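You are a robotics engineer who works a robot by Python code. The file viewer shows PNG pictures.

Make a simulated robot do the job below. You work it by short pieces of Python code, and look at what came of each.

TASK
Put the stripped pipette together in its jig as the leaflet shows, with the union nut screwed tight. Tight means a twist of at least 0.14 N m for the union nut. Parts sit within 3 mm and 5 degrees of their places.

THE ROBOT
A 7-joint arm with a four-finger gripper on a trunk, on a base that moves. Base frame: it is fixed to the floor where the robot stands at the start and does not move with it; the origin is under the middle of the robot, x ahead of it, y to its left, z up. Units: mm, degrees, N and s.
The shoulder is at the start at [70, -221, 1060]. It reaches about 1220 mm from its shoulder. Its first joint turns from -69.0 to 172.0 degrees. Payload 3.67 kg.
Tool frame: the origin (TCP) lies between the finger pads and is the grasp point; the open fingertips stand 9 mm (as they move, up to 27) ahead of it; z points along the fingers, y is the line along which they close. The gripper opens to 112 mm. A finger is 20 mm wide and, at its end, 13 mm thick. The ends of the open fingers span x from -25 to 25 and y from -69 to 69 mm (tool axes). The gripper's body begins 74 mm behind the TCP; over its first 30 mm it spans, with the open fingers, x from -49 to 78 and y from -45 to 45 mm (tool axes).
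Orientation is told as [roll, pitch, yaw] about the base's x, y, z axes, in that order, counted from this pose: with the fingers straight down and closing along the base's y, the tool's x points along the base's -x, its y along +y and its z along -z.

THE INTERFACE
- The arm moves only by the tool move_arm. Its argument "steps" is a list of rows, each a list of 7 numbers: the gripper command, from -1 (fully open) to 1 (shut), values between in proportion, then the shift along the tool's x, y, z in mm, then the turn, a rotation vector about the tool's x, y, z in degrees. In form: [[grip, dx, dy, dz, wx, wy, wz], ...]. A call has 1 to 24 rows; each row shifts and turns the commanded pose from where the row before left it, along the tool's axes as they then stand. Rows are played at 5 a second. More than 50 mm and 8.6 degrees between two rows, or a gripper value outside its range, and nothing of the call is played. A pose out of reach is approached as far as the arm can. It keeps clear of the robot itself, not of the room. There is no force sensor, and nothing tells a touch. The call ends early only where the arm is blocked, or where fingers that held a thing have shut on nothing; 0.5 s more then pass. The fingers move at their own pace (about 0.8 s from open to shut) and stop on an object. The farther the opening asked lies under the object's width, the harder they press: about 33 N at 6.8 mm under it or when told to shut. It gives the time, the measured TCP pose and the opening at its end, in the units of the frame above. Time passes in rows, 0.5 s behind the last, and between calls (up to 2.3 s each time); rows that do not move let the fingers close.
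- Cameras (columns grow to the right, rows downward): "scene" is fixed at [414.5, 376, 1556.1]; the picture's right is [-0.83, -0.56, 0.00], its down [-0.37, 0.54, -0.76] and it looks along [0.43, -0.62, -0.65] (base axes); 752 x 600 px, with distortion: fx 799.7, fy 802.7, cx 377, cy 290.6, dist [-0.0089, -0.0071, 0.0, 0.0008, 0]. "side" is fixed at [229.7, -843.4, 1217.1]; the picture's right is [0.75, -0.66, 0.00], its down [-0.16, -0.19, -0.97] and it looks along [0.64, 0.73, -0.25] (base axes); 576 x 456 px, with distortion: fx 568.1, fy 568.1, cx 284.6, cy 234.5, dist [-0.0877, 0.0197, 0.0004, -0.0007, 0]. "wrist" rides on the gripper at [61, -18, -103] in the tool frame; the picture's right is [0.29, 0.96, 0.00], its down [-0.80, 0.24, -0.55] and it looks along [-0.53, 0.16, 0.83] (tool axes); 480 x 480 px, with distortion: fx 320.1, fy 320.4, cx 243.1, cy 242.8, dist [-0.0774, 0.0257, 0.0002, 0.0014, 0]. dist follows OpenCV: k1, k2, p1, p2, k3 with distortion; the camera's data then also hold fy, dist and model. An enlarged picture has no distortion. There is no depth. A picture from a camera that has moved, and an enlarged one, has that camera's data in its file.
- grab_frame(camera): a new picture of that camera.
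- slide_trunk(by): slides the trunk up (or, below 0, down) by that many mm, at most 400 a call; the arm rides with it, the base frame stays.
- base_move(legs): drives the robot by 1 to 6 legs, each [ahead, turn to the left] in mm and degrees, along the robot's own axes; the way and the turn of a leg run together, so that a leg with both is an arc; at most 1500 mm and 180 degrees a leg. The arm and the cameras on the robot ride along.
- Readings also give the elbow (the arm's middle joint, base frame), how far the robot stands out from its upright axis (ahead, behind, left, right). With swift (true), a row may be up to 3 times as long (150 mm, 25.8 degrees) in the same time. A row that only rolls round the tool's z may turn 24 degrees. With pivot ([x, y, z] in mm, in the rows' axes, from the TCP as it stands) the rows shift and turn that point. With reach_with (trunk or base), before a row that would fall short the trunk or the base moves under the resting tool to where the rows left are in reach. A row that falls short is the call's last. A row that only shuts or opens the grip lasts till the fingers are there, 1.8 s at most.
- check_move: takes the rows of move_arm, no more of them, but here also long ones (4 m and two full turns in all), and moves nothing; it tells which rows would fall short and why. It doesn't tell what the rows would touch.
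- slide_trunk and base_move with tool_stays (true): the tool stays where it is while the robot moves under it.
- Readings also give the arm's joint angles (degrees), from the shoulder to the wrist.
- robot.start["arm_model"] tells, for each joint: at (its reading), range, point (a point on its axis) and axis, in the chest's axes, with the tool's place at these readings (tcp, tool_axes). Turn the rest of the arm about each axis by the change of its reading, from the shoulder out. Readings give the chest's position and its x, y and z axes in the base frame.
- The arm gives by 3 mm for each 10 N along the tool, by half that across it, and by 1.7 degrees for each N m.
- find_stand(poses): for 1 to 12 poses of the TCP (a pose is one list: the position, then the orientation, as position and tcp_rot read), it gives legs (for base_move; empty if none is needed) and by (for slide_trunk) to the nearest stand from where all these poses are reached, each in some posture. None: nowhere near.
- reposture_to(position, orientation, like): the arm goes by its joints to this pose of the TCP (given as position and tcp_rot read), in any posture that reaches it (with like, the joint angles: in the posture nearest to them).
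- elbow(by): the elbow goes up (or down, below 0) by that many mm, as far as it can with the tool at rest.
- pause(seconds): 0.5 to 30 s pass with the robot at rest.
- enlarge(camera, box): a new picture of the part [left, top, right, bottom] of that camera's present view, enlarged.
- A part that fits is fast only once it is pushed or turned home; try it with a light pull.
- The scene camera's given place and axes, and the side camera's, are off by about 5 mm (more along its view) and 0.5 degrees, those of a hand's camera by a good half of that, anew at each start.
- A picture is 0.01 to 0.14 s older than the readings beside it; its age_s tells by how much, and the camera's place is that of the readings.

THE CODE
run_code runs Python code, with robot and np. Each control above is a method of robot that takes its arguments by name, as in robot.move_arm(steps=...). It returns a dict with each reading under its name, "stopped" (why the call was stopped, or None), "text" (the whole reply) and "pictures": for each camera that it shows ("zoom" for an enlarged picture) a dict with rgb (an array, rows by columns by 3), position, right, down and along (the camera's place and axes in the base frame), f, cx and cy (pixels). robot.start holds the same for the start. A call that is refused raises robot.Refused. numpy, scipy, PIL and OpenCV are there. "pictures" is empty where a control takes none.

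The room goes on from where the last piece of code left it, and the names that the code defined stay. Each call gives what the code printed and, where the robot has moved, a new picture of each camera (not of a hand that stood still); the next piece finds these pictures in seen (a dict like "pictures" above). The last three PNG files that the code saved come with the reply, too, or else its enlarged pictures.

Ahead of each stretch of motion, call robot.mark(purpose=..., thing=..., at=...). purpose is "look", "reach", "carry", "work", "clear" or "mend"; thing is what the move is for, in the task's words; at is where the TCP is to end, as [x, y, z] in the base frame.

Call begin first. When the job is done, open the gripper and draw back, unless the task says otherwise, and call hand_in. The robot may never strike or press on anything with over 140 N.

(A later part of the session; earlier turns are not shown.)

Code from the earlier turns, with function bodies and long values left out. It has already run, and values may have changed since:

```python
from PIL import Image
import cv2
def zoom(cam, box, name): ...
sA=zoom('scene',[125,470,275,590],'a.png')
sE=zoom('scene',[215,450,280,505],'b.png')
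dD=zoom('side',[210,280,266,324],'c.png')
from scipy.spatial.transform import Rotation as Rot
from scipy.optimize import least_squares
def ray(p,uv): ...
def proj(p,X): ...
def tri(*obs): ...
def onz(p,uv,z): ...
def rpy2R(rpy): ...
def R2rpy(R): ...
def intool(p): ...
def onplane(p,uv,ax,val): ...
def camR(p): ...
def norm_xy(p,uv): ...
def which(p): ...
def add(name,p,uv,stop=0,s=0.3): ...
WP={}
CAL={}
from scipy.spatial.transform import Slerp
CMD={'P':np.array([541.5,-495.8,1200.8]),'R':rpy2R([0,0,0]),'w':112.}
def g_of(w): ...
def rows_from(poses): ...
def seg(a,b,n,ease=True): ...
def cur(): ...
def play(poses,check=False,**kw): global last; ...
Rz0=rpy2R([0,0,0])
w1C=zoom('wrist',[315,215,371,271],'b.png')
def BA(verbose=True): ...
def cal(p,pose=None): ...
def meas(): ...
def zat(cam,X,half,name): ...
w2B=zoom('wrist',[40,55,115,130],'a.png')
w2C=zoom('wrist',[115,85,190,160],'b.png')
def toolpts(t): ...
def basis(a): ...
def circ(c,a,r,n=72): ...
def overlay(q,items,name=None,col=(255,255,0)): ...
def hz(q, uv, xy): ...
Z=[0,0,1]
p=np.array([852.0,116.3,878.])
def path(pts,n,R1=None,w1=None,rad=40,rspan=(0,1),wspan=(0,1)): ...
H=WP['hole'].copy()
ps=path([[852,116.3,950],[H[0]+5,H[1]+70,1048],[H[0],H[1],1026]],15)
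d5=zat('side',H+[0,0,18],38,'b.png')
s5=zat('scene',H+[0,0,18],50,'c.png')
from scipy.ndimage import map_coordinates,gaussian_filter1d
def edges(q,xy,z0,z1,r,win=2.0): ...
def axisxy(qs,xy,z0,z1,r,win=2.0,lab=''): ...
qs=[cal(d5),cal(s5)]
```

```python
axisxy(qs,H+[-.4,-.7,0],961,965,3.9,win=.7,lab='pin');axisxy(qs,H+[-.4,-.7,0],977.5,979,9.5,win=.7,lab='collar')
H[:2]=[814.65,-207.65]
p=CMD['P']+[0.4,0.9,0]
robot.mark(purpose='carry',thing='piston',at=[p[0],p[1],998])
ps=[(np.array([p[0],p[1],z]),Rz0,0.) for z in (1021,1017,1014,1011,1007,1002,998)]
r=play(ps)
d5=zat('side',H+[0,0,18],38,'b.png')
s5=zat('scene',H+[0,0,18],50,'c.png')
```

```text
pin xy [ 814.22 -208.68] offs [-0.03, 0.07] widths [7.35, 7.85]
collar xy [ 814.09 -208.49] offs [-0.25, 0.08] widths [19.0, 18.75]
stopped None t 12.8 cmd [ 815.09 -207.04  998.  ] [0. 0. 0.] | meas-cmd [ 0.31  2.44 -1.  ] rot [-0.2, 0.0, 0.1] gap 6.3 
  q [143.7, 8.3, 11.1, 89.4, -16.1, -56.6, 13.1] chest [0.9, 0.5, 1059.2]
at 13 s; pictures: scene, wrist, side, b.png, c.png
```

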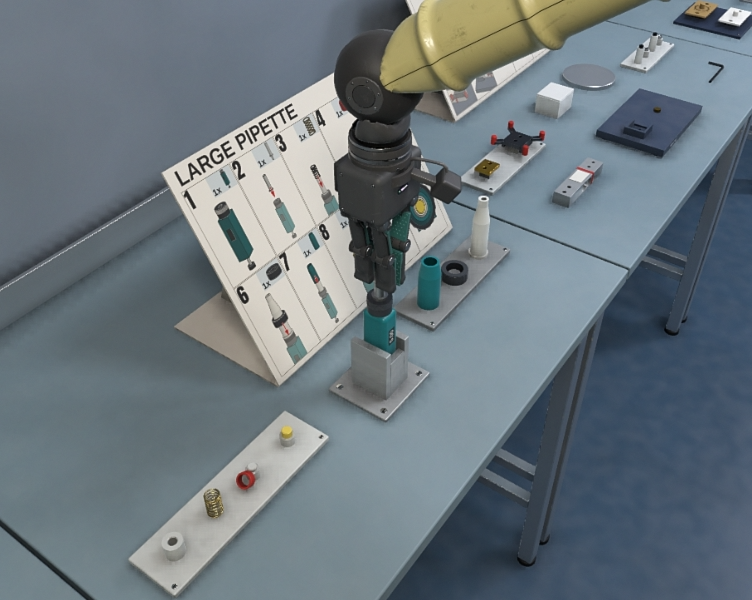

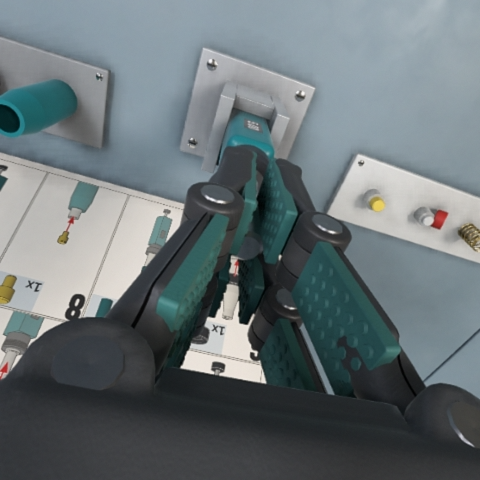

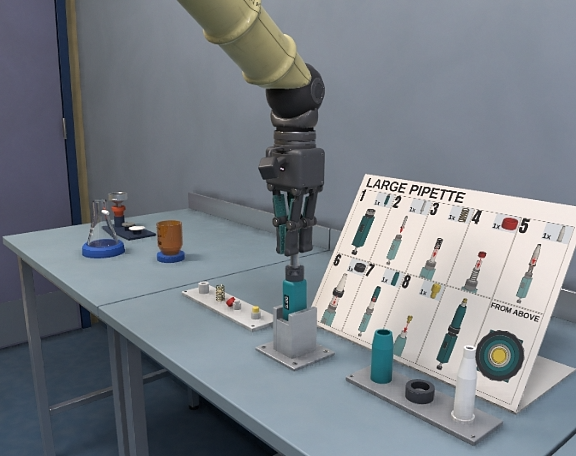

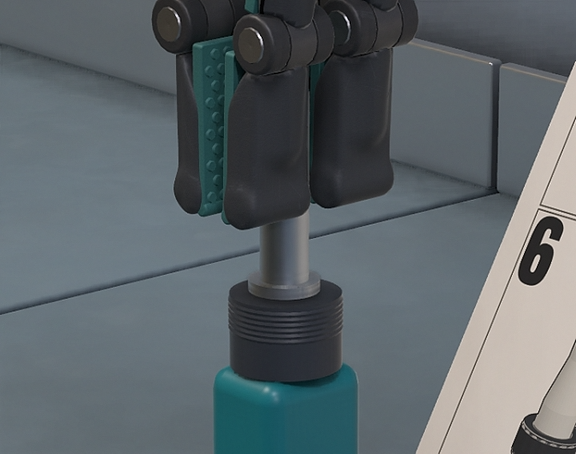

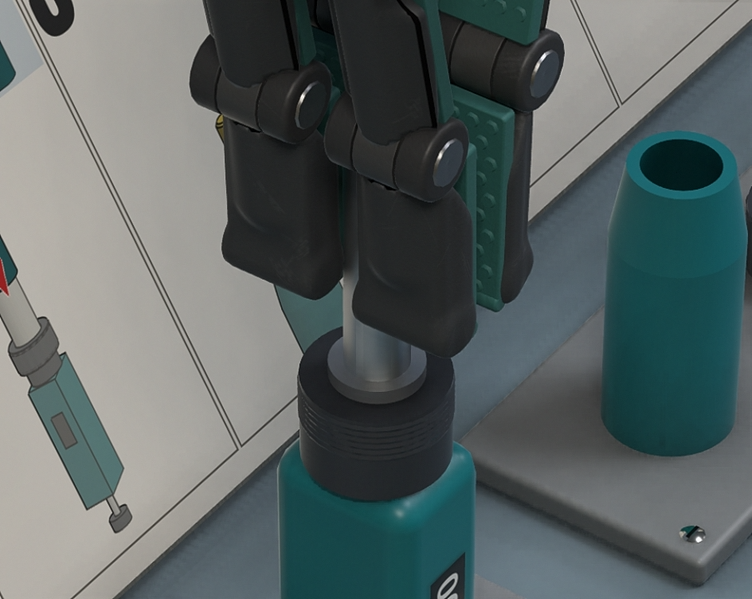

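```python
def look(X=None,hd=38,hs=50):
    X=H+[0,0,18] if X is None else np.array(X,float)
    return [cal(zat('side',X,hd,'b.png')),cal(zat('scene',X,hs,'c.png'))]
for qs in ([cal(d5),cal(s5)],look()):
    axisxy(qs,H,930,936,15,lab='boss');axisxy(qs,H,938,946,15,lab='boss top');axisxy(qs,H+[-.3,.8,0],953,960,6.35,win=1.5,lab='rod')
print([hz(cal(d5),uv,H) for uv in [(248,277),(248,289),(320,289),(229,293),(343,293)]])
```

```text
boss xy [ 814.31 -206.53] offs [-1.0, -0.35] widths [29.5, 30.0]
boss top xy [ 814.3  -206.55] offs [-1.0, -0.32] widths [30.2, 30.55]
rod xy [ 814.02 -206.36] offs [-0.57, 0.0] widths [12.85, 13.1]
boss xy [ 814.31 -206.53] offs [-1.0, -0.35] widths [29.5, 30.0]
boss top xy [ 814.3  -206.55] offs [-1.0, -0.32] widths [30.2, 30.55]
rod xy [ 814.02 -206.36] offs [-0.57, 0.0] widths [12.85, 13.1]
[(np.float64(951.99), -10.76), (np.float64(948.67), -10.77), (np.float64(948.7), 8.26), (np.float64(947.6), -15.8), (np.float64(947.66), 14.35)]
at 13 s; pictures: b.png, c.png
```

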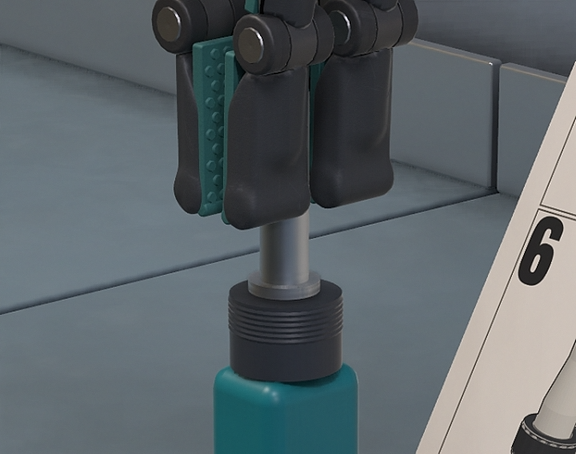

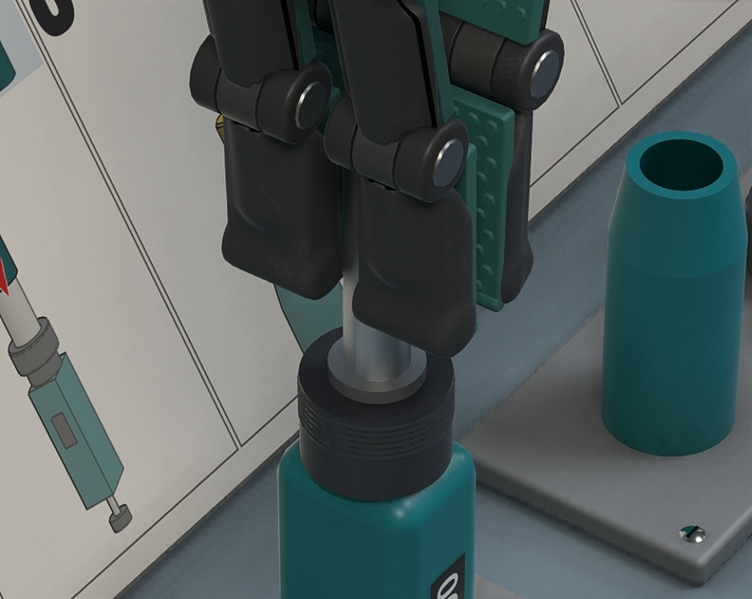

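```python
p=CMD['P']+[0.4,-0.9,0]
robot.mark(purpose='work',thing='piston',at=[p[0],p[1],993])
r=play([(np.array([p[0],p[1],z]),Rz0,0.) for z in (996.5,994.5,992.5)])
qs=look()
axisxy(qs,H,930,936,15,lab='boss');axisxy(qs,H,953,960,6.35,win=1.5,lab='rod');
```

```text
stopped None t 13.6 cmd [ 815.49 -207.94  992.5 ] [0. 0. 0.] | meas-cmd [1.61 0.84 5.8 ] rot [-0.1, -0.1, 0.1] gap 6.3 
  q [143.7, 8.4, 11.0, 89.4, -16.1, -56.4, 13.0] chest [-0.7, -0.3, 1060.5]
boss xy [ 814.47 -207.56] offs [-0.2, 0.1] widths [29.5, 29.9]
rod xy [ 814.09 -207.63] offs [-0.42, 0.45] widths [12.95, 13.1]
at 14 s; pictures: scene, wrist, side, b.png, c.png
```

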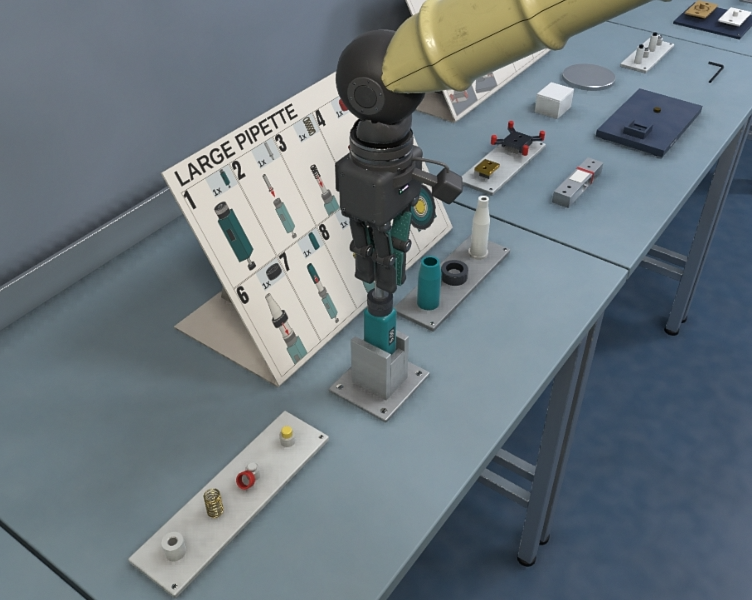

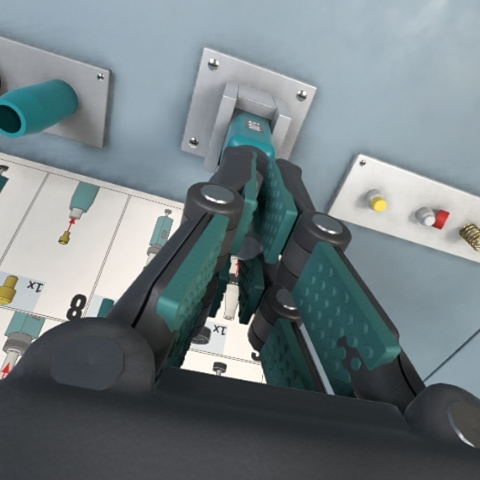

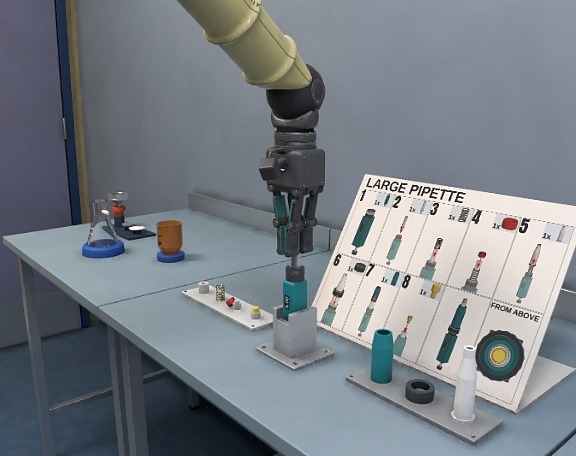

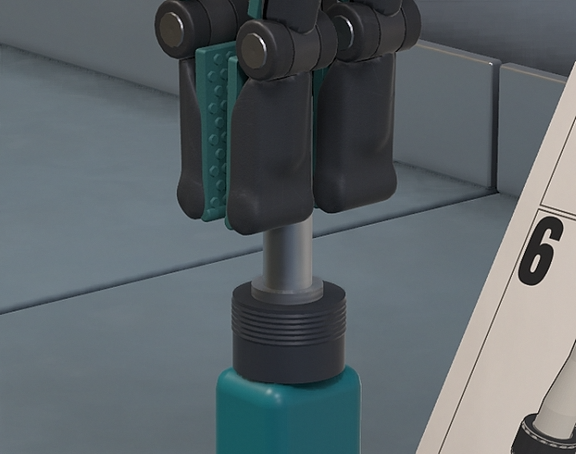

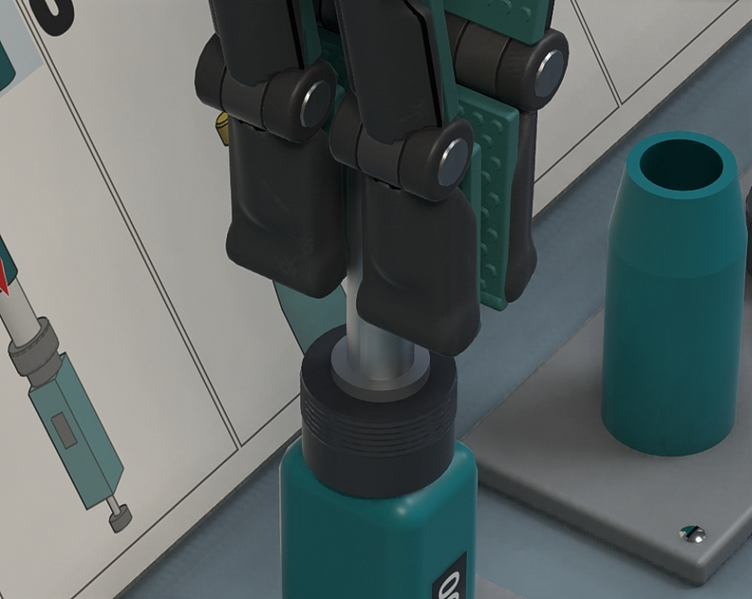

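```python
SP=WP['spring_top'].copy()
im=overlay(cal(w2C,CAL['ss'][2]),[(SP,Z,[(0,9),(-27.5,9)])],'a.png')
axisxy([cal(dD),cal(sA)],SP,812,832,9,win=1.2,lab='spring')
p=CMD['P'].copy()
robot.mark(purpose='clear',thing='piston',at=[p[0],p[1],1045])
r=play([(np.array([p[0],p[1],996]),Rz0,0.),(np.array([p[0],p[1],996.5]),Rz0,24.),(np.array([p[0],p[1],999]),Rz0,32.),(np.array([p[0],p[1],1015]),Rz0,32.)])
robot.mark(purpose='reach',thing='spring',at=[SP[0],SP[1],849])
ps=path([[p[0],p[1],1075],[SP[0]+.3,SP[1]-.3,960],[SP[0]+.3,SP[1]-.3,856]],14,rad=45)+[(np.array([SP[0]+.3,SP[1]-.3,z]),Rz0,32.) for z in(851,849)]
print(np.array([q[0] for q in ps]))
```

```text
spring xy [851.5   57.01] offs [-0.35, -0.37] widths [17.5, 16.35]
stopped None t 15.0 cmd [ 815.49 -207.94 1015.  ] [0. 0. 0.] | meas-cmd [ 0.61 -0.36  1.9 ] rot [0.1, -0.2, 0.2] gap 32.2 
  q [144.7, 8.5, 11.1, 88.6, -15.7, -58.3, 12.6] chest [-0.7, -0.7, 1059.5]
[[ 815.49 -207.94 1027.21]
 [ 815.5  -207.84 1047.77]
 [ 817.95 -190.04 1063.73]
 [ 822.23 -158.99 1053.69]
 [ 826.9  -125.1  1038.93]
 [ 831.92  -88.67 1023.07]
 [ 837.11  -50.98 1006.66]
 [ 842.3   -13.29  990.25]
 [ 847.29   22.96  974.02]
 [ 850.86   48.85  948.23]
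 [ 851.87   56.16  916.3 ]
 [ 851.87   56.19  888.78]
 [ 851.87   56.19  868.21]
 [ 851.87   56.19  856.  ]
 [ 851.87   56.19  851.  ]
 [ 851.87   56.19  849.  ]]
at 15 s; pictures: scene, wrist, side, a.png
```

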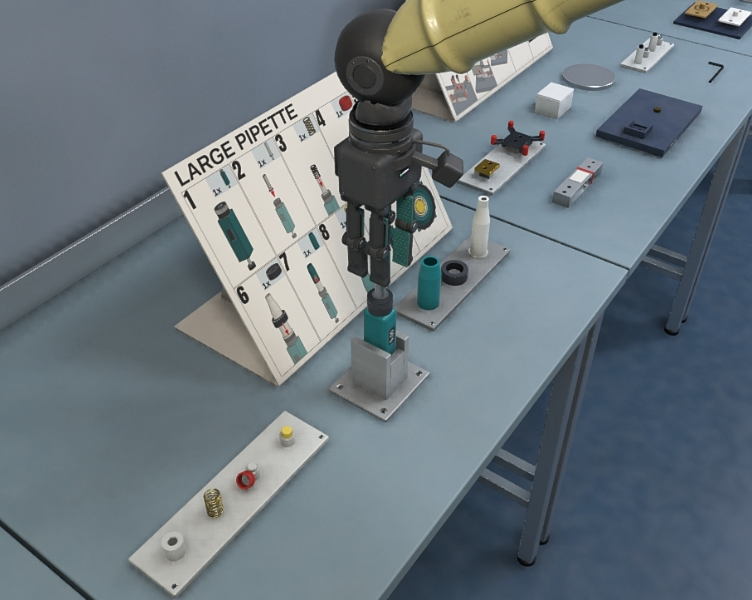

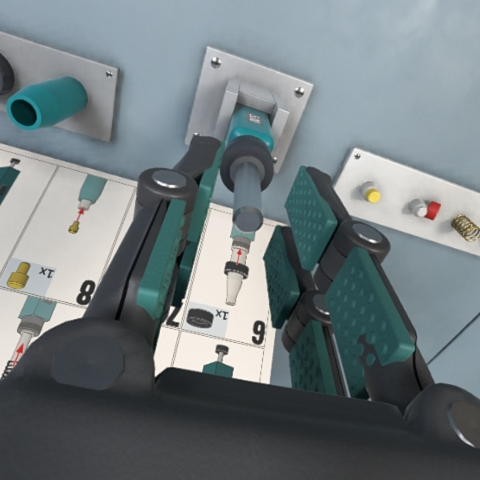

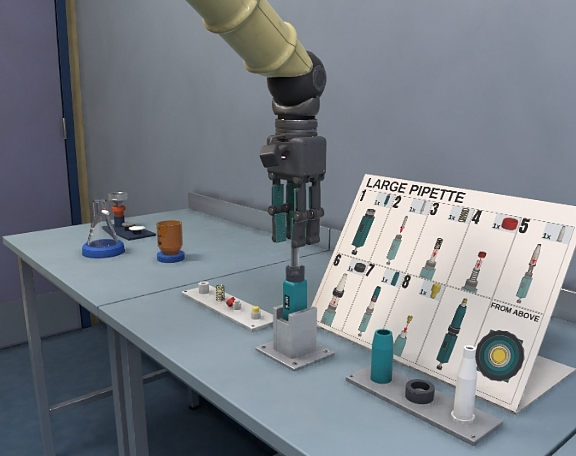

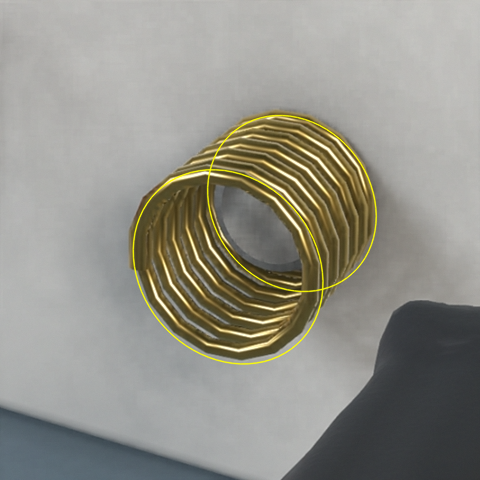

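```python
from scipy.spatial import ConvexHull
def redpts(q):
    im=q['rgb'].astype(float);sc=(im[...,0]-np.maximum(im[...,1],im[...,2]))/(im.sum(2)+20)
    m=(cv2.GaussianBlur(sc,(0,0),0.8)>0.13).astype(np.uint8)
    cs,_=cv2.findContours(m,cv2.RETR_EXTERNAL,cv2.CHAIN_APPROX_NONE);c=max(cs,key=cv2.contourArea)[:,0].astype(float)
    return c[::max(1,len(c)//120)]
def hull_d(uv,pts):
    h=ConvexHull(uv);return (pts@h.equations[:,:2].T+h.equations[:,2]).max(1)
def ax_of(t,az): return np.array([np.sin(np.radians(t))*np.cos(np.radians(az)),np.sin(np.radians(t))*np.sin(np.radians(az)),np.cos(np.radians(t))])
def ringpts(c,a,r,h,ch=.8): return np.vstack([circ(c+a*z,a,rr) for z,rr in[(h/2,r-ch),(h/2-ch,r),(-h/2+ch,r),(-h/2,r-ch)]])
Q=[cal(sE),cal(dD),cal(w1C,CAL['ss'][1]),cal(w2B,CAL['ss'][2])];PT=[redpts(q) for q in Q]
def rres(x):
    X=ringpts(x[:3],ax_of(x[3],x[4]),x[5],x[6])
    return np.concatenate([hull_d(proj(q,X),pt)*np.linalg.norm(x[:3]-q['position'])/q['f'] for q,pt in zip(Q,PT)])
sol=least_squares(rres,[846,11,819,50,100,9.5,11],loss='cauchy',f_scale=.2);SE=sol.x;print(SE,np.median(np.abs(sol.fun)))
ims=[overlay(q,[(SE[:3],ax_of(*SE[3:5]),[(SE[6]/2,SE[5]-.8),(SE[6]/2,6.6),(SE[6]/2-.8,SE[5]),(-SE[6]/2+.8,SE[5])])]) for q in Q]
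Image.fromarray(np.hstack([cv2.resize(i,(int(i.shape[1]*480/i.shape[0]),480)) for i in ims[:2]])).save('a.png');Image.fromarray(np.hstack(ims[2:])).save('b.png')
```

```text
[845.54  11.75 817.91  50.62 101.98   9.52  10.06] 0.08460497770401017
at 15 s; pictures: a.png, b.png
```

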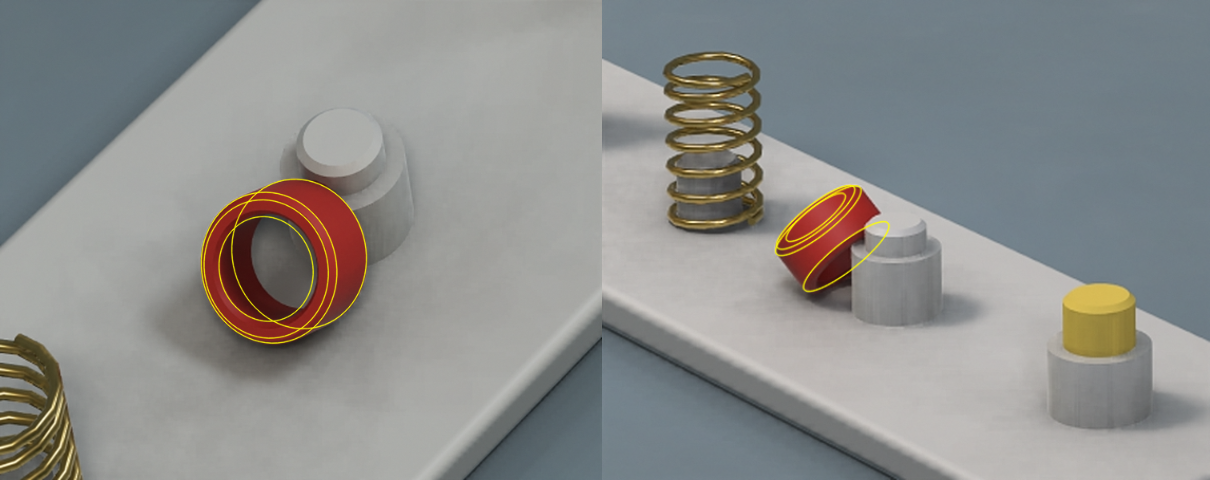

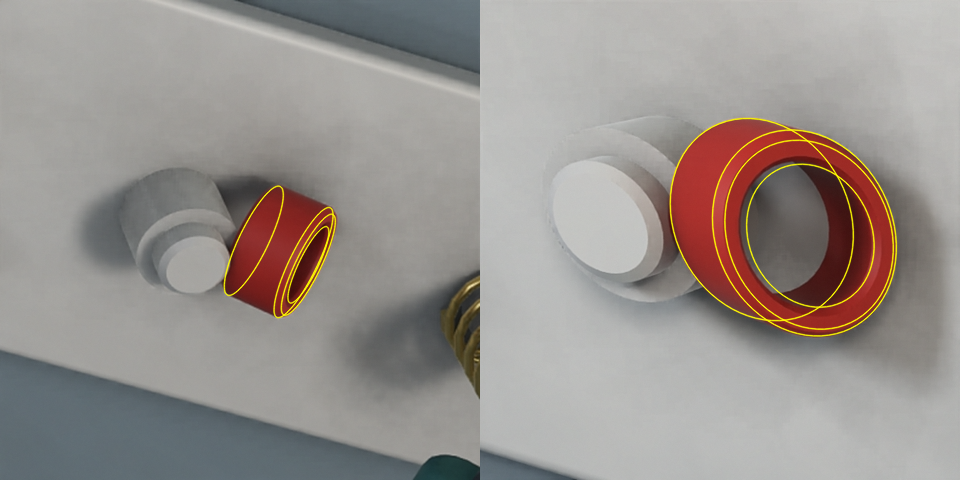

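```python
SP[:2]=[851.35,56.45]
robot.mark(purpose='reach',thing='spring',at=[SP[0],SP[1],849])
p=CMD['P'].copy()
ps=path([[p[0],p[1],1075],[SP[0]+.4,SP[1]-.2,950],[SP[0]+.4,SP[1]-.2,856]],14,rad=45)+[(np.array([SP[0]+.4,SP[1]-.2,z]),Rz0,32.) for z in(851,849)]
r=play(ps)
w=zoom('wrist',[165,100,325,260],'a.png')
overlay(cal(w,cur()[:2]),[(SP,Z,[(0,9),(-27.5,9)])],'a.png')
qs=look(SP)
```

```text
stopped None t 18.6 cmd [851.75  56.25 849.  ] [0. 0. 0.] | meas-cmd [0.45 0.75 1.5 ] rot [0.0, -0.1, 0.2] gap 32.2 
  q [127.7, -11.0, 18.2, 76.6, -10.2, -51.2, 26.1] chest [-0.7, 1.0, 1061.8]
at 19 s; pictures: scene, wrist, side, a.png, b.png, c.png
```

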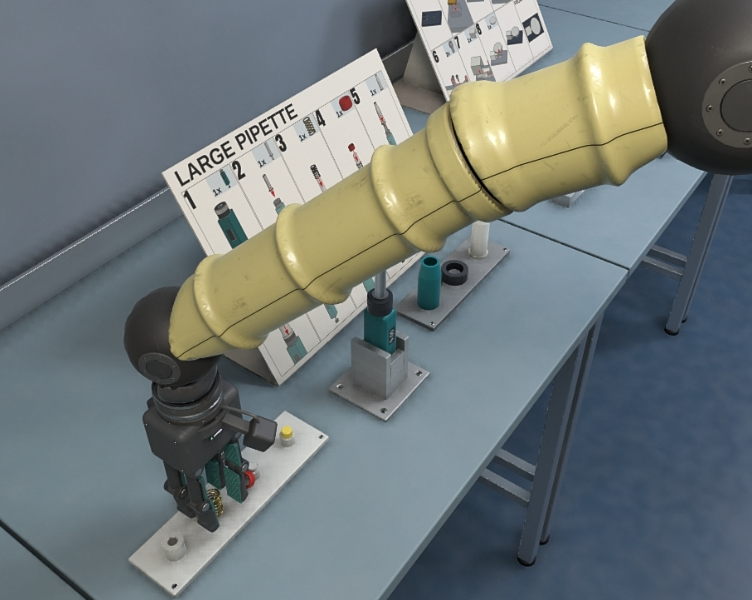

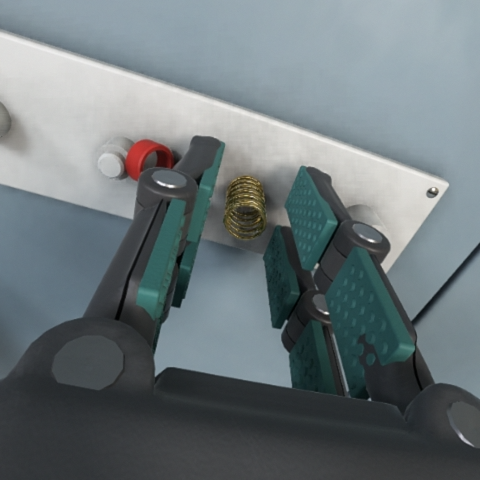

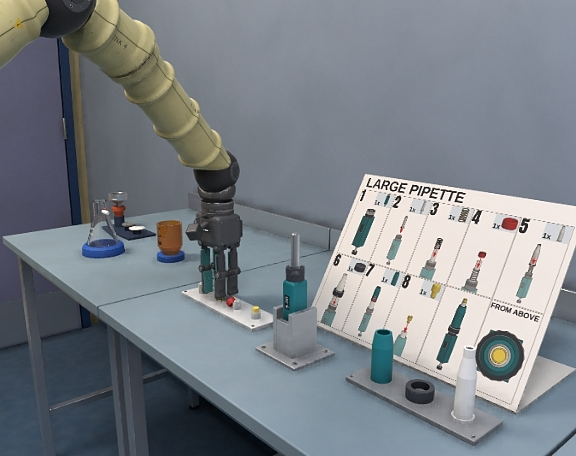

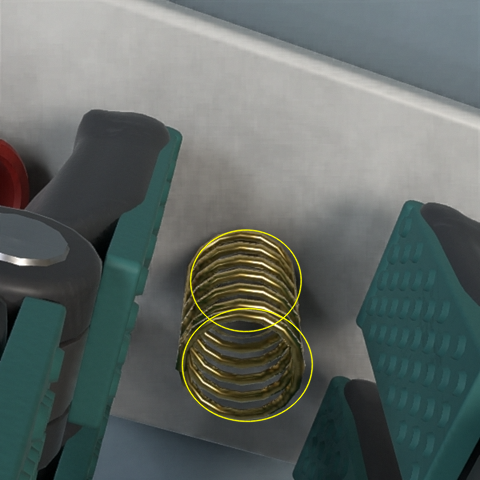

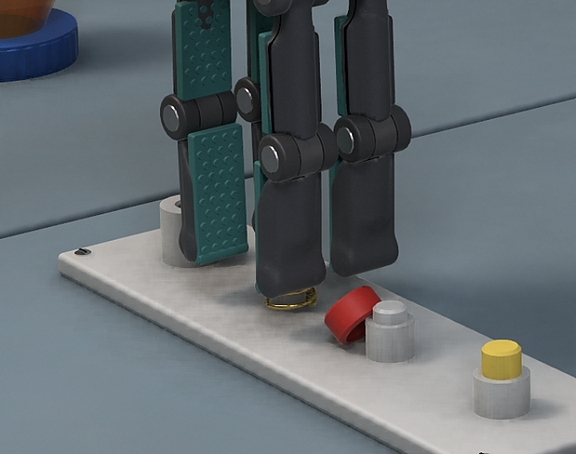

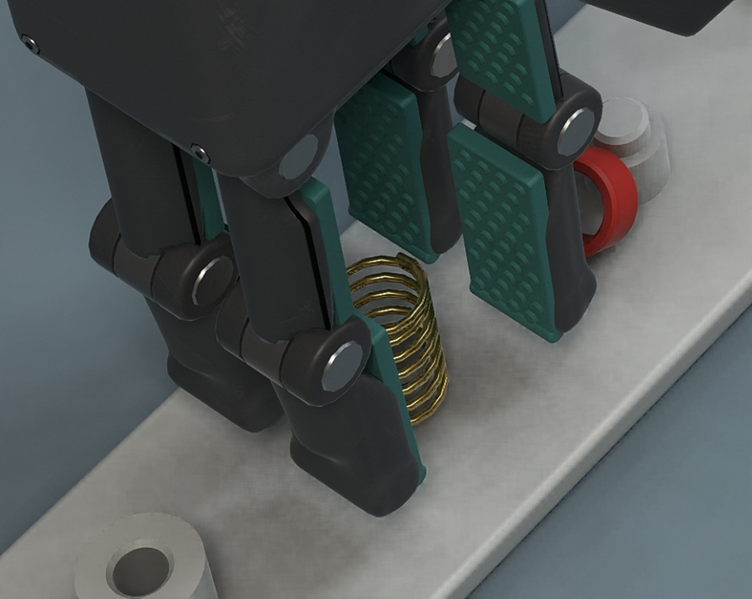

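```python
p=CMD['P']+[0,-.3,0]
r=play([(p,Rz0,20.),(p,Rz0,10.),(p,Rz0,10.)])
w=zoom('wrist',[165,100,325,260],'a.png')
qs=look(SP)
```

```text
stopped None t 19.7 cmd [851.75  55.95 849.  ] [0. 0. 0.] | meas-cmd [0.95 0.55 2.  ] rot [0.1, -0.1, 0.2] gap 14.0 
  q [127.7, -10.9, 18.2, 76.5, -10.2, -51.3, 26.0] chest [-0.7, 0.9, 1061.8]
at 20 s; pictures: scene, wrist, side, a.png, b.png, c.png
```

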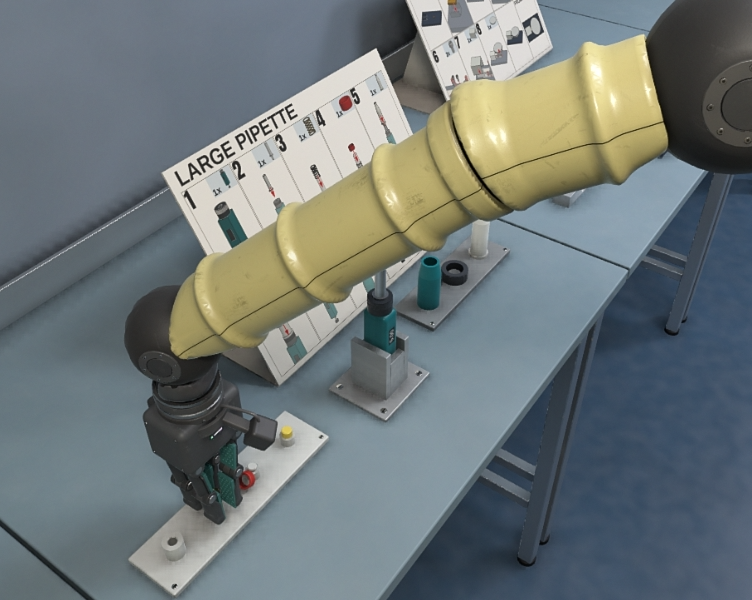

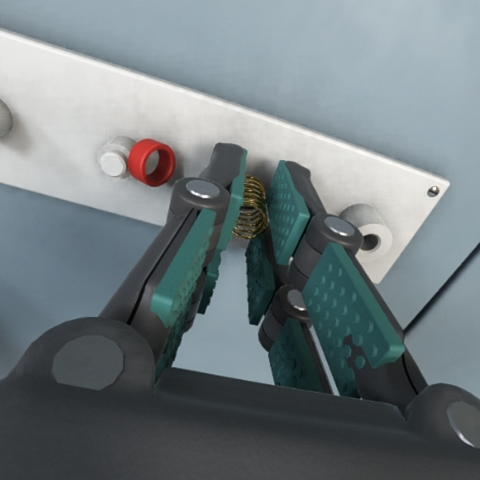

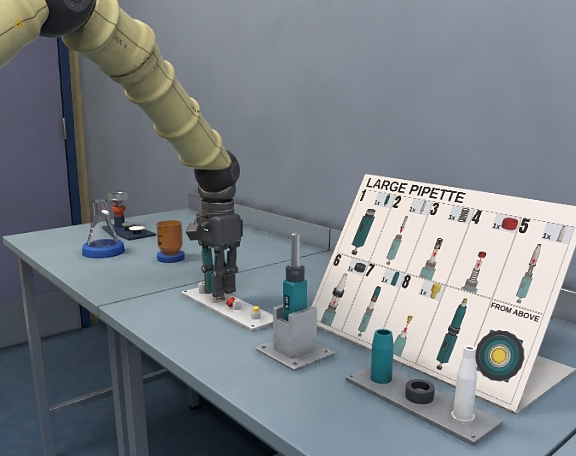

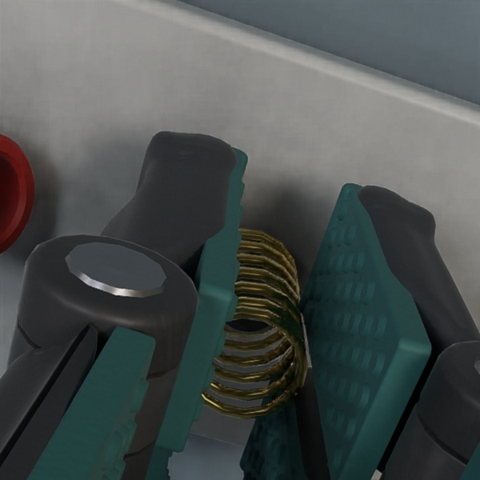

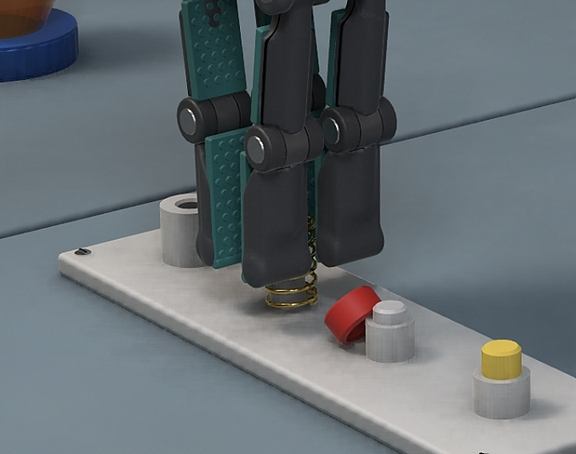

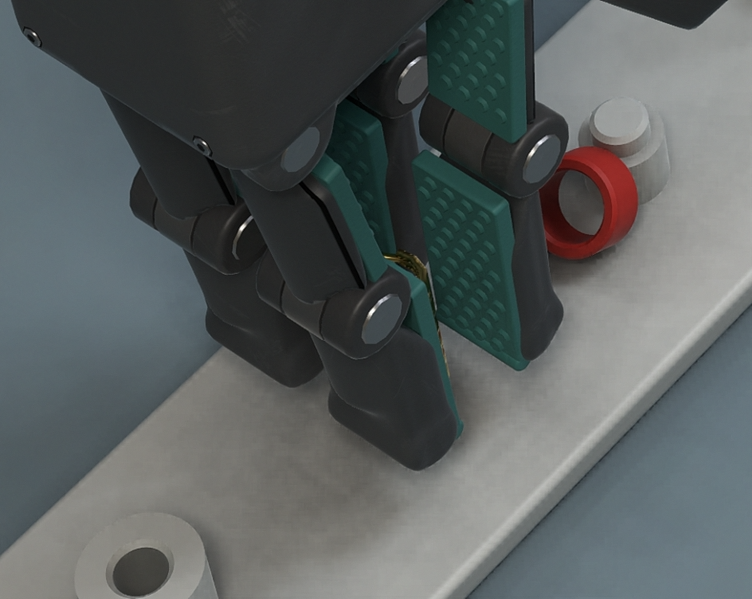

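```python
qs=look(H+[0,0,35])
axisxy(qs,H,930,936,15,lab='boss');axisxy(qs,H,957,962,6.35,win=1.2,lab='rod');axisxy(qs[:1],H,992,1000,6.35,win=1.2,lab='rod top')
Image.fromarray(qs[0]['rgb']).save('a.png')
robot.mark(purpose='carry',thing='spring',at=[815.2,-207.9,1052])
p=CMD['P'].copy()
ps=path([[p[0],p[1],940],[815.2,-207.9+40,1085],[815.2,-207.9,1078],[815.2,-207.9,1058]],15,rad=45)+[(np.array([815.2,-207.9,z]),Rz0,10.) for z in(1054,1052)]
r=play(ps)
w=zoom('wrist',[165,100,325,260],'a.png')
qs=look(H+[0,0,55])
```

```text
boss xy [ 814.62 -207.61] offs [-0.05, 0.0] widths [29.7, 29.9]
rod xy [ 814.26 -207.7 ] offs [-0.25, 0.35] widths [13.0, 13.1]
rod top xy [ 814.58 -207.58] offs [-0.1] widths [13.0]
stopped None t 23.7 cmd [ 815.2 -207.9 1052. ] [0. 0. 0.] | meas-cmd [1.  0.8 1.4] rot [0.1, -0.1, 0.2] gap 14.0 
  q [146.4, 8.8, 11.9, 87.1, -15.8, -61.8, 12.8] chest [-0.7, 0.7, 1062.0]
at 24 s; pictures: scene, wrist, side, a.png, b.png, c.png
```

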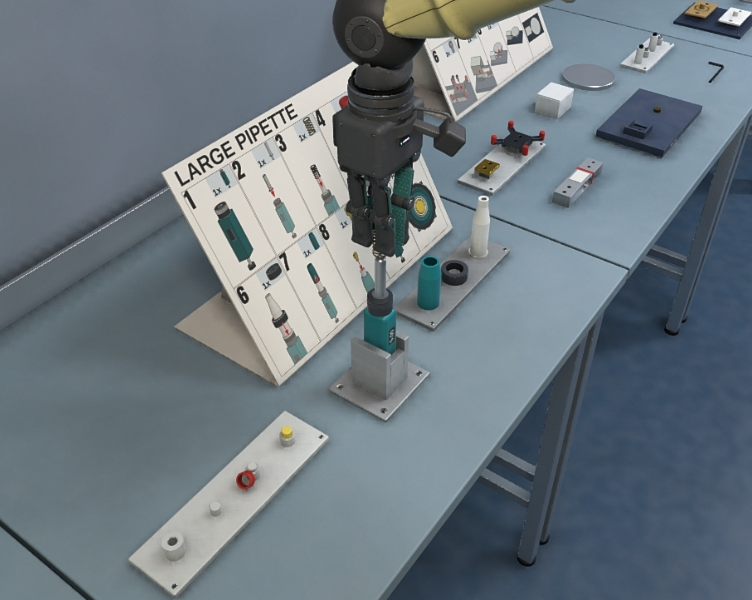

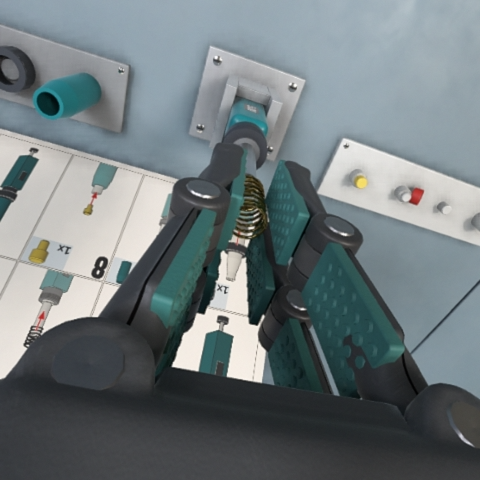

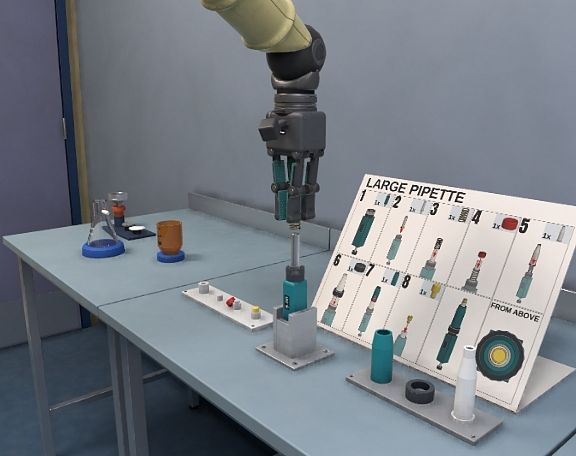

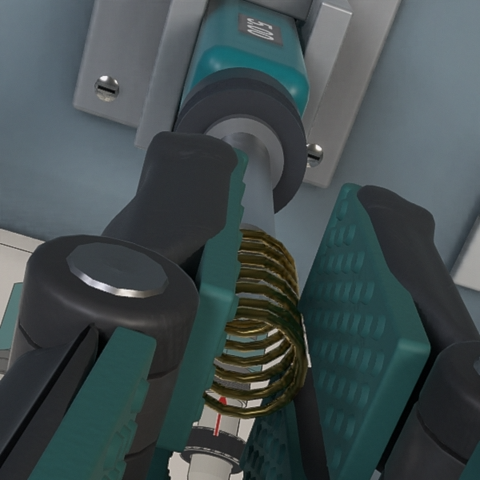

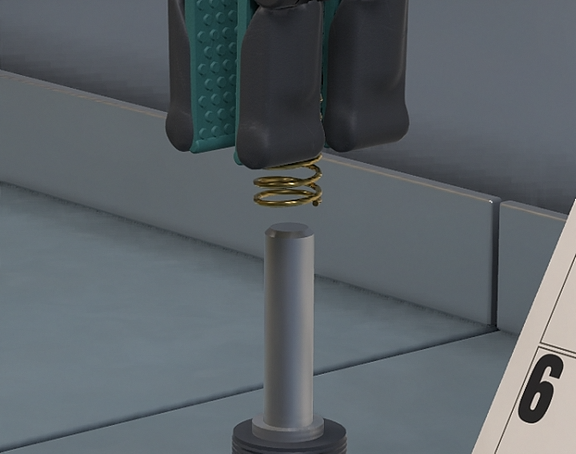

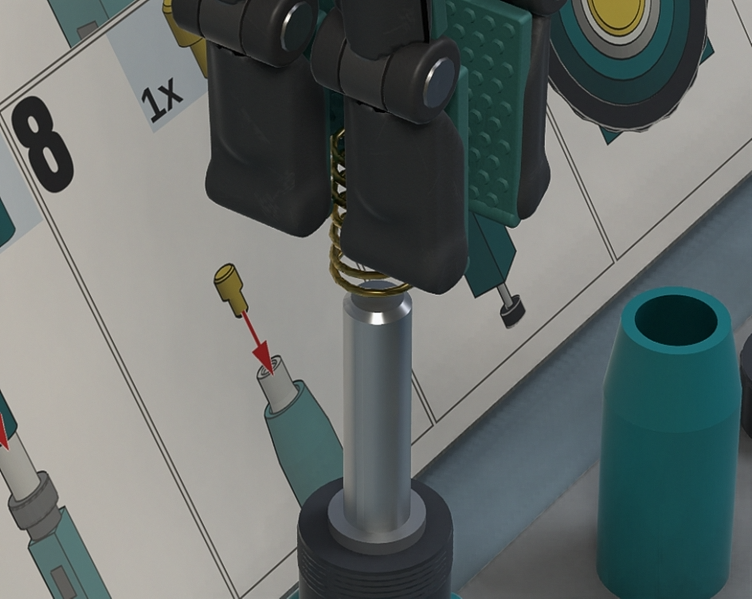

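```python
print([hz(qs[0],uv,H) for uv in [(253,201),(322,201),(289,228),(252,422)]])
axisxy(qs,H,985,995,6.4,win=1.2,lab='rod top')
p=CMD['P']+[.15,-.35,0]
robot.mark(purpose='carry',thing='spring',at=[p[0],p[1],992])
r=play([(np.array([p[0],p[1],z]),Rz0,10.) for z in (1048,1044,1040,1032,1020,1008,999,994,992)])
w=zoom('wrist',[165,100,325,260],'a.png')
qs=look(H+[0,0,25])
```

```text
[(np.float64(1010.16), -9.35), (np.float64(1010.17), 8.58), (np.float64(1002.9), 0.01), (np.float64(950.02), -9.71)]
rod top xy [ 814.35 -207.79] offs [-0.12, 0.33] widths [13.05, 12.95]
stopped None t 25.9 cmd [ 815.35 -208.25  992.  ] [0. 0. 0.] | meas-cmd [0.35 1.65 1.5 ] rot [0.0, -0.1, 0.2] gap 14.0 
  q [143.4, 8.5, 11.0, 89.7, -16.3, -56.0, 13.1] chest [-0.8, 0.7, 1062.0]
at 26 s; pictures: scene, wrist, side, a.png, b.png, c.png
```

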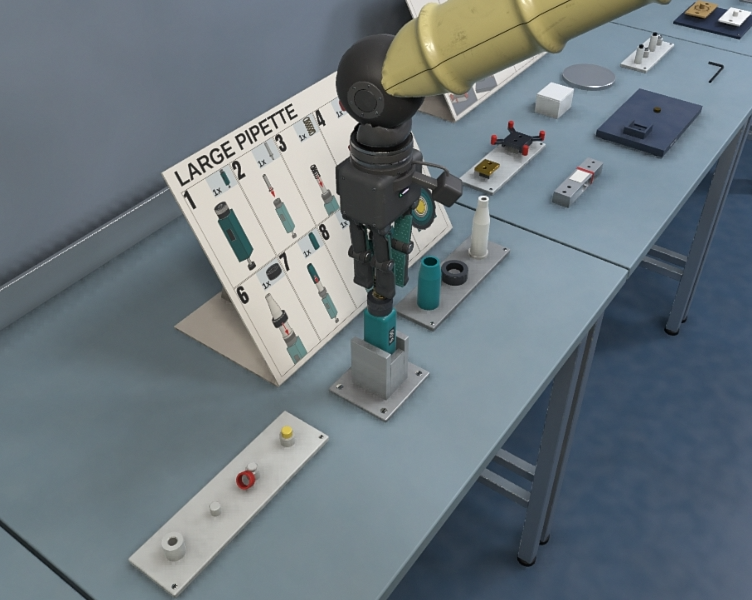

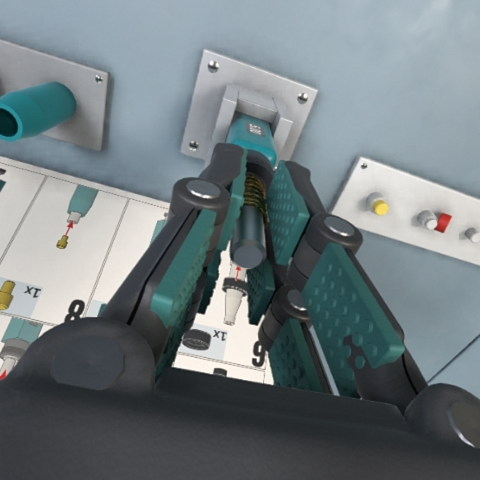

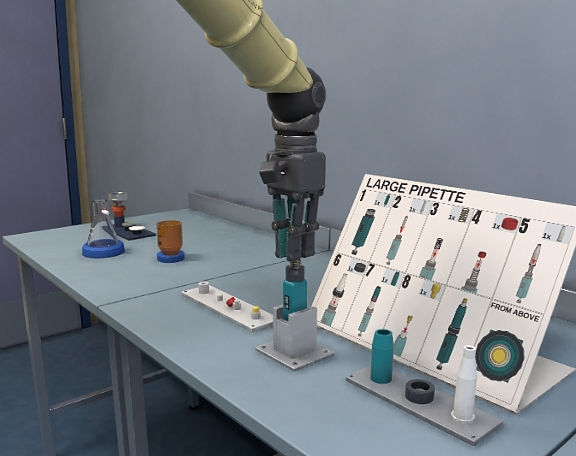

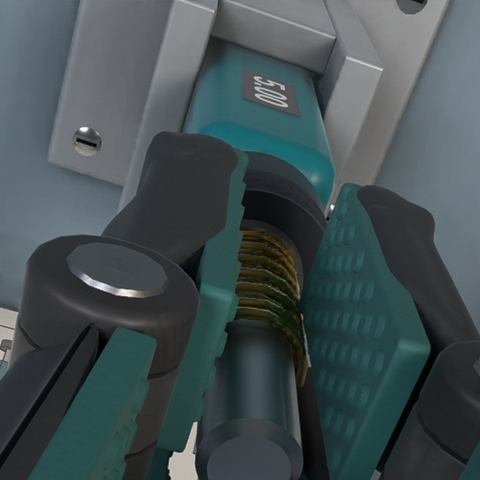

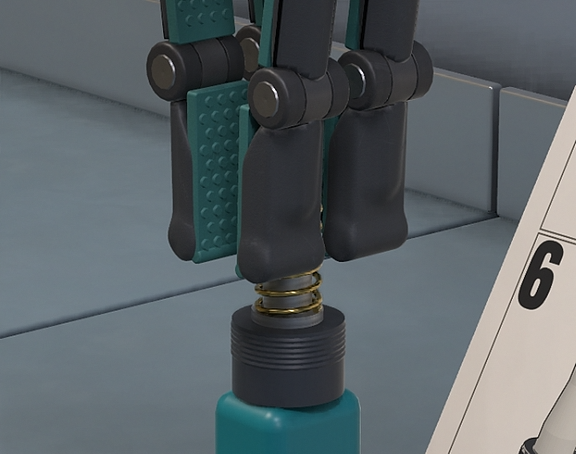

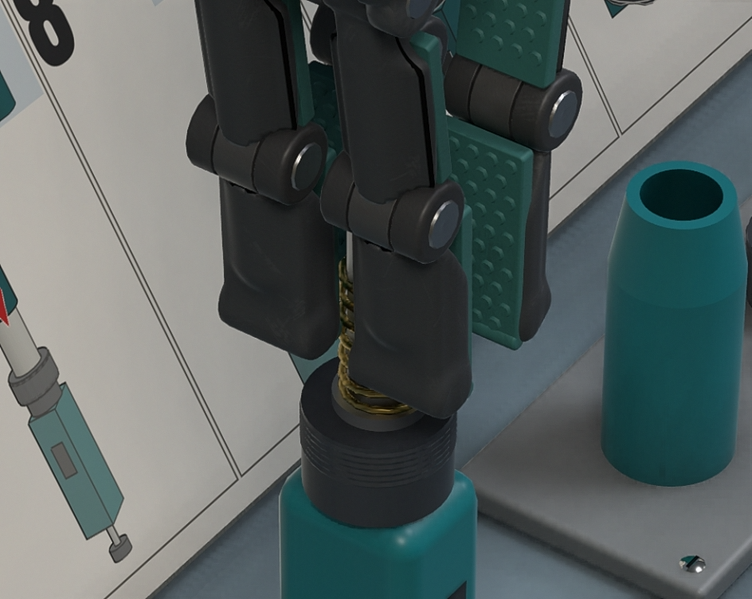

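```python
a=ax_of(SE[3],SE[4]);u=np.array([np.cos(np.radians(SE[4])),np.sin(np.radians(SE[4])),0]);th=np.radians(SE[3])
e=-np.cos(th)*u+np.sin(th)*np.array(Z)
Rs=np.stack([e,np.cross(-a,e),-a],1);print(R2rpy(Rs),np.linalg.det(Rs))
ringT=np.array([-18.5,0,22.8]);Pg=SE[:3]-Rs@ringT;print(Pg, 'lowest corner',Pg+Rs@[-25,0,27])
p=CMD['P'].copy()
ps0=[(np.array([p[0],p[1],992]),Rz0,26.),(np.array([p[0],p[1],997]),Rz0,32.),(np.array([p[0],p[1],1015]),Rz0,32.),(np.array([p[0],p[1],1040]),Rz0,32.)]
save=dict(CMD);CMD.update(P=ps0[-1][0],w=32.)
ps1=path([[p[0],p[1],1075],Pg+a*110+[0,0,20],Pg+a*50,Pg+a*22],17,R1=Rs,rspan=(0.05,0.88))
CMD.update(save)
print(np.array([q[0] for q in ps1]))
play(ps0+ps1,check=True);
```

```text
[  0.    50.62 101.98] 1.0000000000000002
[844.31  17.51 846.68] lowest corner [845.35  12.61 810.22]
[[ 815.35 -208.25 1049.83]
 [ 815.46 -205.15 1064.79]
 [ 816.21 -184.65 1063.74]
 [ 817.08 -161.02 1053.82]
 [ 818.06 -134.29 1041.83]
 [ 819.13 -104.96 1028.69]
 [ 820.28  -73.79 1014.71]
 [ 821.46  -41.51 1000.23]
 [ 822.65   -8.86  985.59]
 [ 823.84   23.43  971.11]
 [ 824.98   54.6   957.14]
 [ 826.59   81.8   940.65]
 [ 830.47   82.25  913.65]
 [ 833.85   66.82  893.45]
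 [ 836.77   53.06  877.61]
 [ 839.21   41.58  866.87]
 [ 840.79   34.14  860.64]]
every row is in reach
at 26 s; pictures: scene, wrist, side
```

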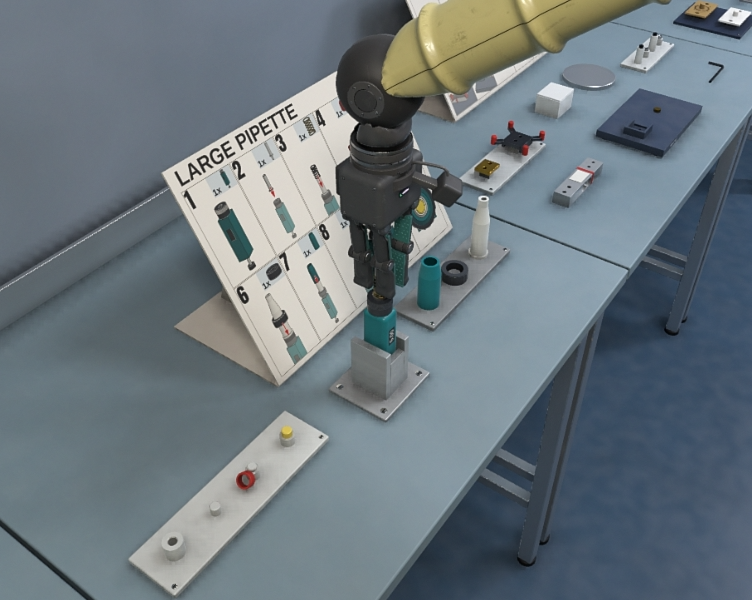

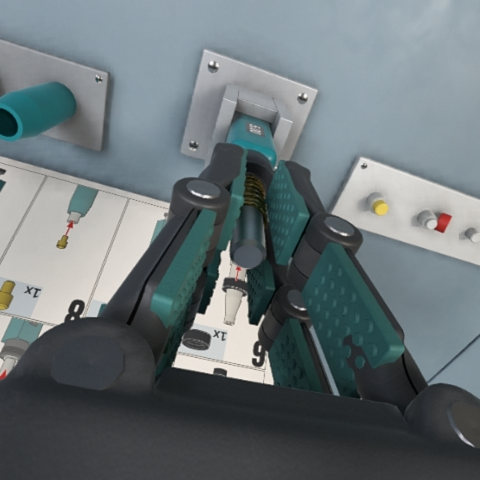

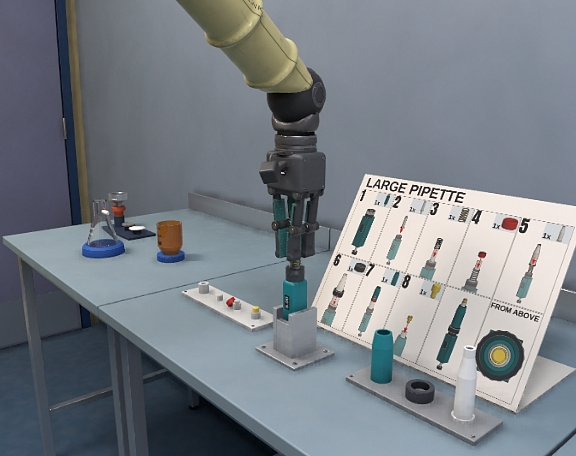

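```python
robot.mark(purpose='clear',thing='spring',at=[p[0],p[1],1040])
r=play(ps0)
robot.mark(purpose='reach',thing='seal',at=list(Pg+a*22))
ps1=path([[p[0],p[1],1075],Pg+a*60+[0,0,30],Pg+a*26],17,R1=Rs,rspan=(0.05,0.88))+[(Pg+a*23,Rs,32.),(Pg+a*22,Rs,32.)]
r=play(ps1)
w=zoom('wrist',[165,130,325,290],'a.png')
RING=[(5,8.7),(5,6.9),(4.2,9.5),(-4.2,9.5)]
overlay(cal(w,cur()[:2]),[(SE[:3],a,RING)],'a.png')
qs=look(SE[:3]+a*20)
def tipz(w): return -77.2+np.sqrt(55.3**2-(w/2-15)**2)+48.8
def padlines(q,pose,w,name,im=None):
    im=np.ascontiguousarray((q['rgb'] if im is None else im).copy());z=tipz(w)
    for sy in(-1,1):
        for x0,x1 in((5,25),(-25,-5)):
            X=pose[0]+np.array([[x0,sy*w/2,z],[x1,sy*w/2,z],[x1,sy*w/2,z-45],[x0,sy*w/2,z-45]])@pose[1].T
            cv2.polylines(im,[np.round(proj(q,X)*16).astype(np.int32)],True,(255,255,0),1,cv2.LINE_AA,4)
    Image.fromarray(im).save(name)
padlines(qs[0],cur(),32,'b.png');padlines(qs[1],cur(),32,'c.png')
```

```text
stopped None t 27.4 cmd [ 815.35 -208.25 1040.  ] [0. 0. 0.] | meas-cmd [0.75 2.25 1.  ] rot [0.1, -0.1, 0.2] gap 32.6 
  q [145.9, 8.4, 11.4, 87.6, -15.3, -60.6, 12.4] chest [-0.6, 0.7, 1062.0]
stopped None t 31.4 cmd [840.79  34.14 860.64] [  0.    50.62 101.98] | meas-cmd [0.41 2.06 2.06] rot [0.0, 50.6, 102.1] gap 32.6 
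  q [119.1, -14.6, 32.1, 72.1, -67.1, -87.0, -40.3] chest [-0.5, 1.0, 1062.0]
at 31 s; pictures: scene, wrist, side, a.png, b.png, c.png
```

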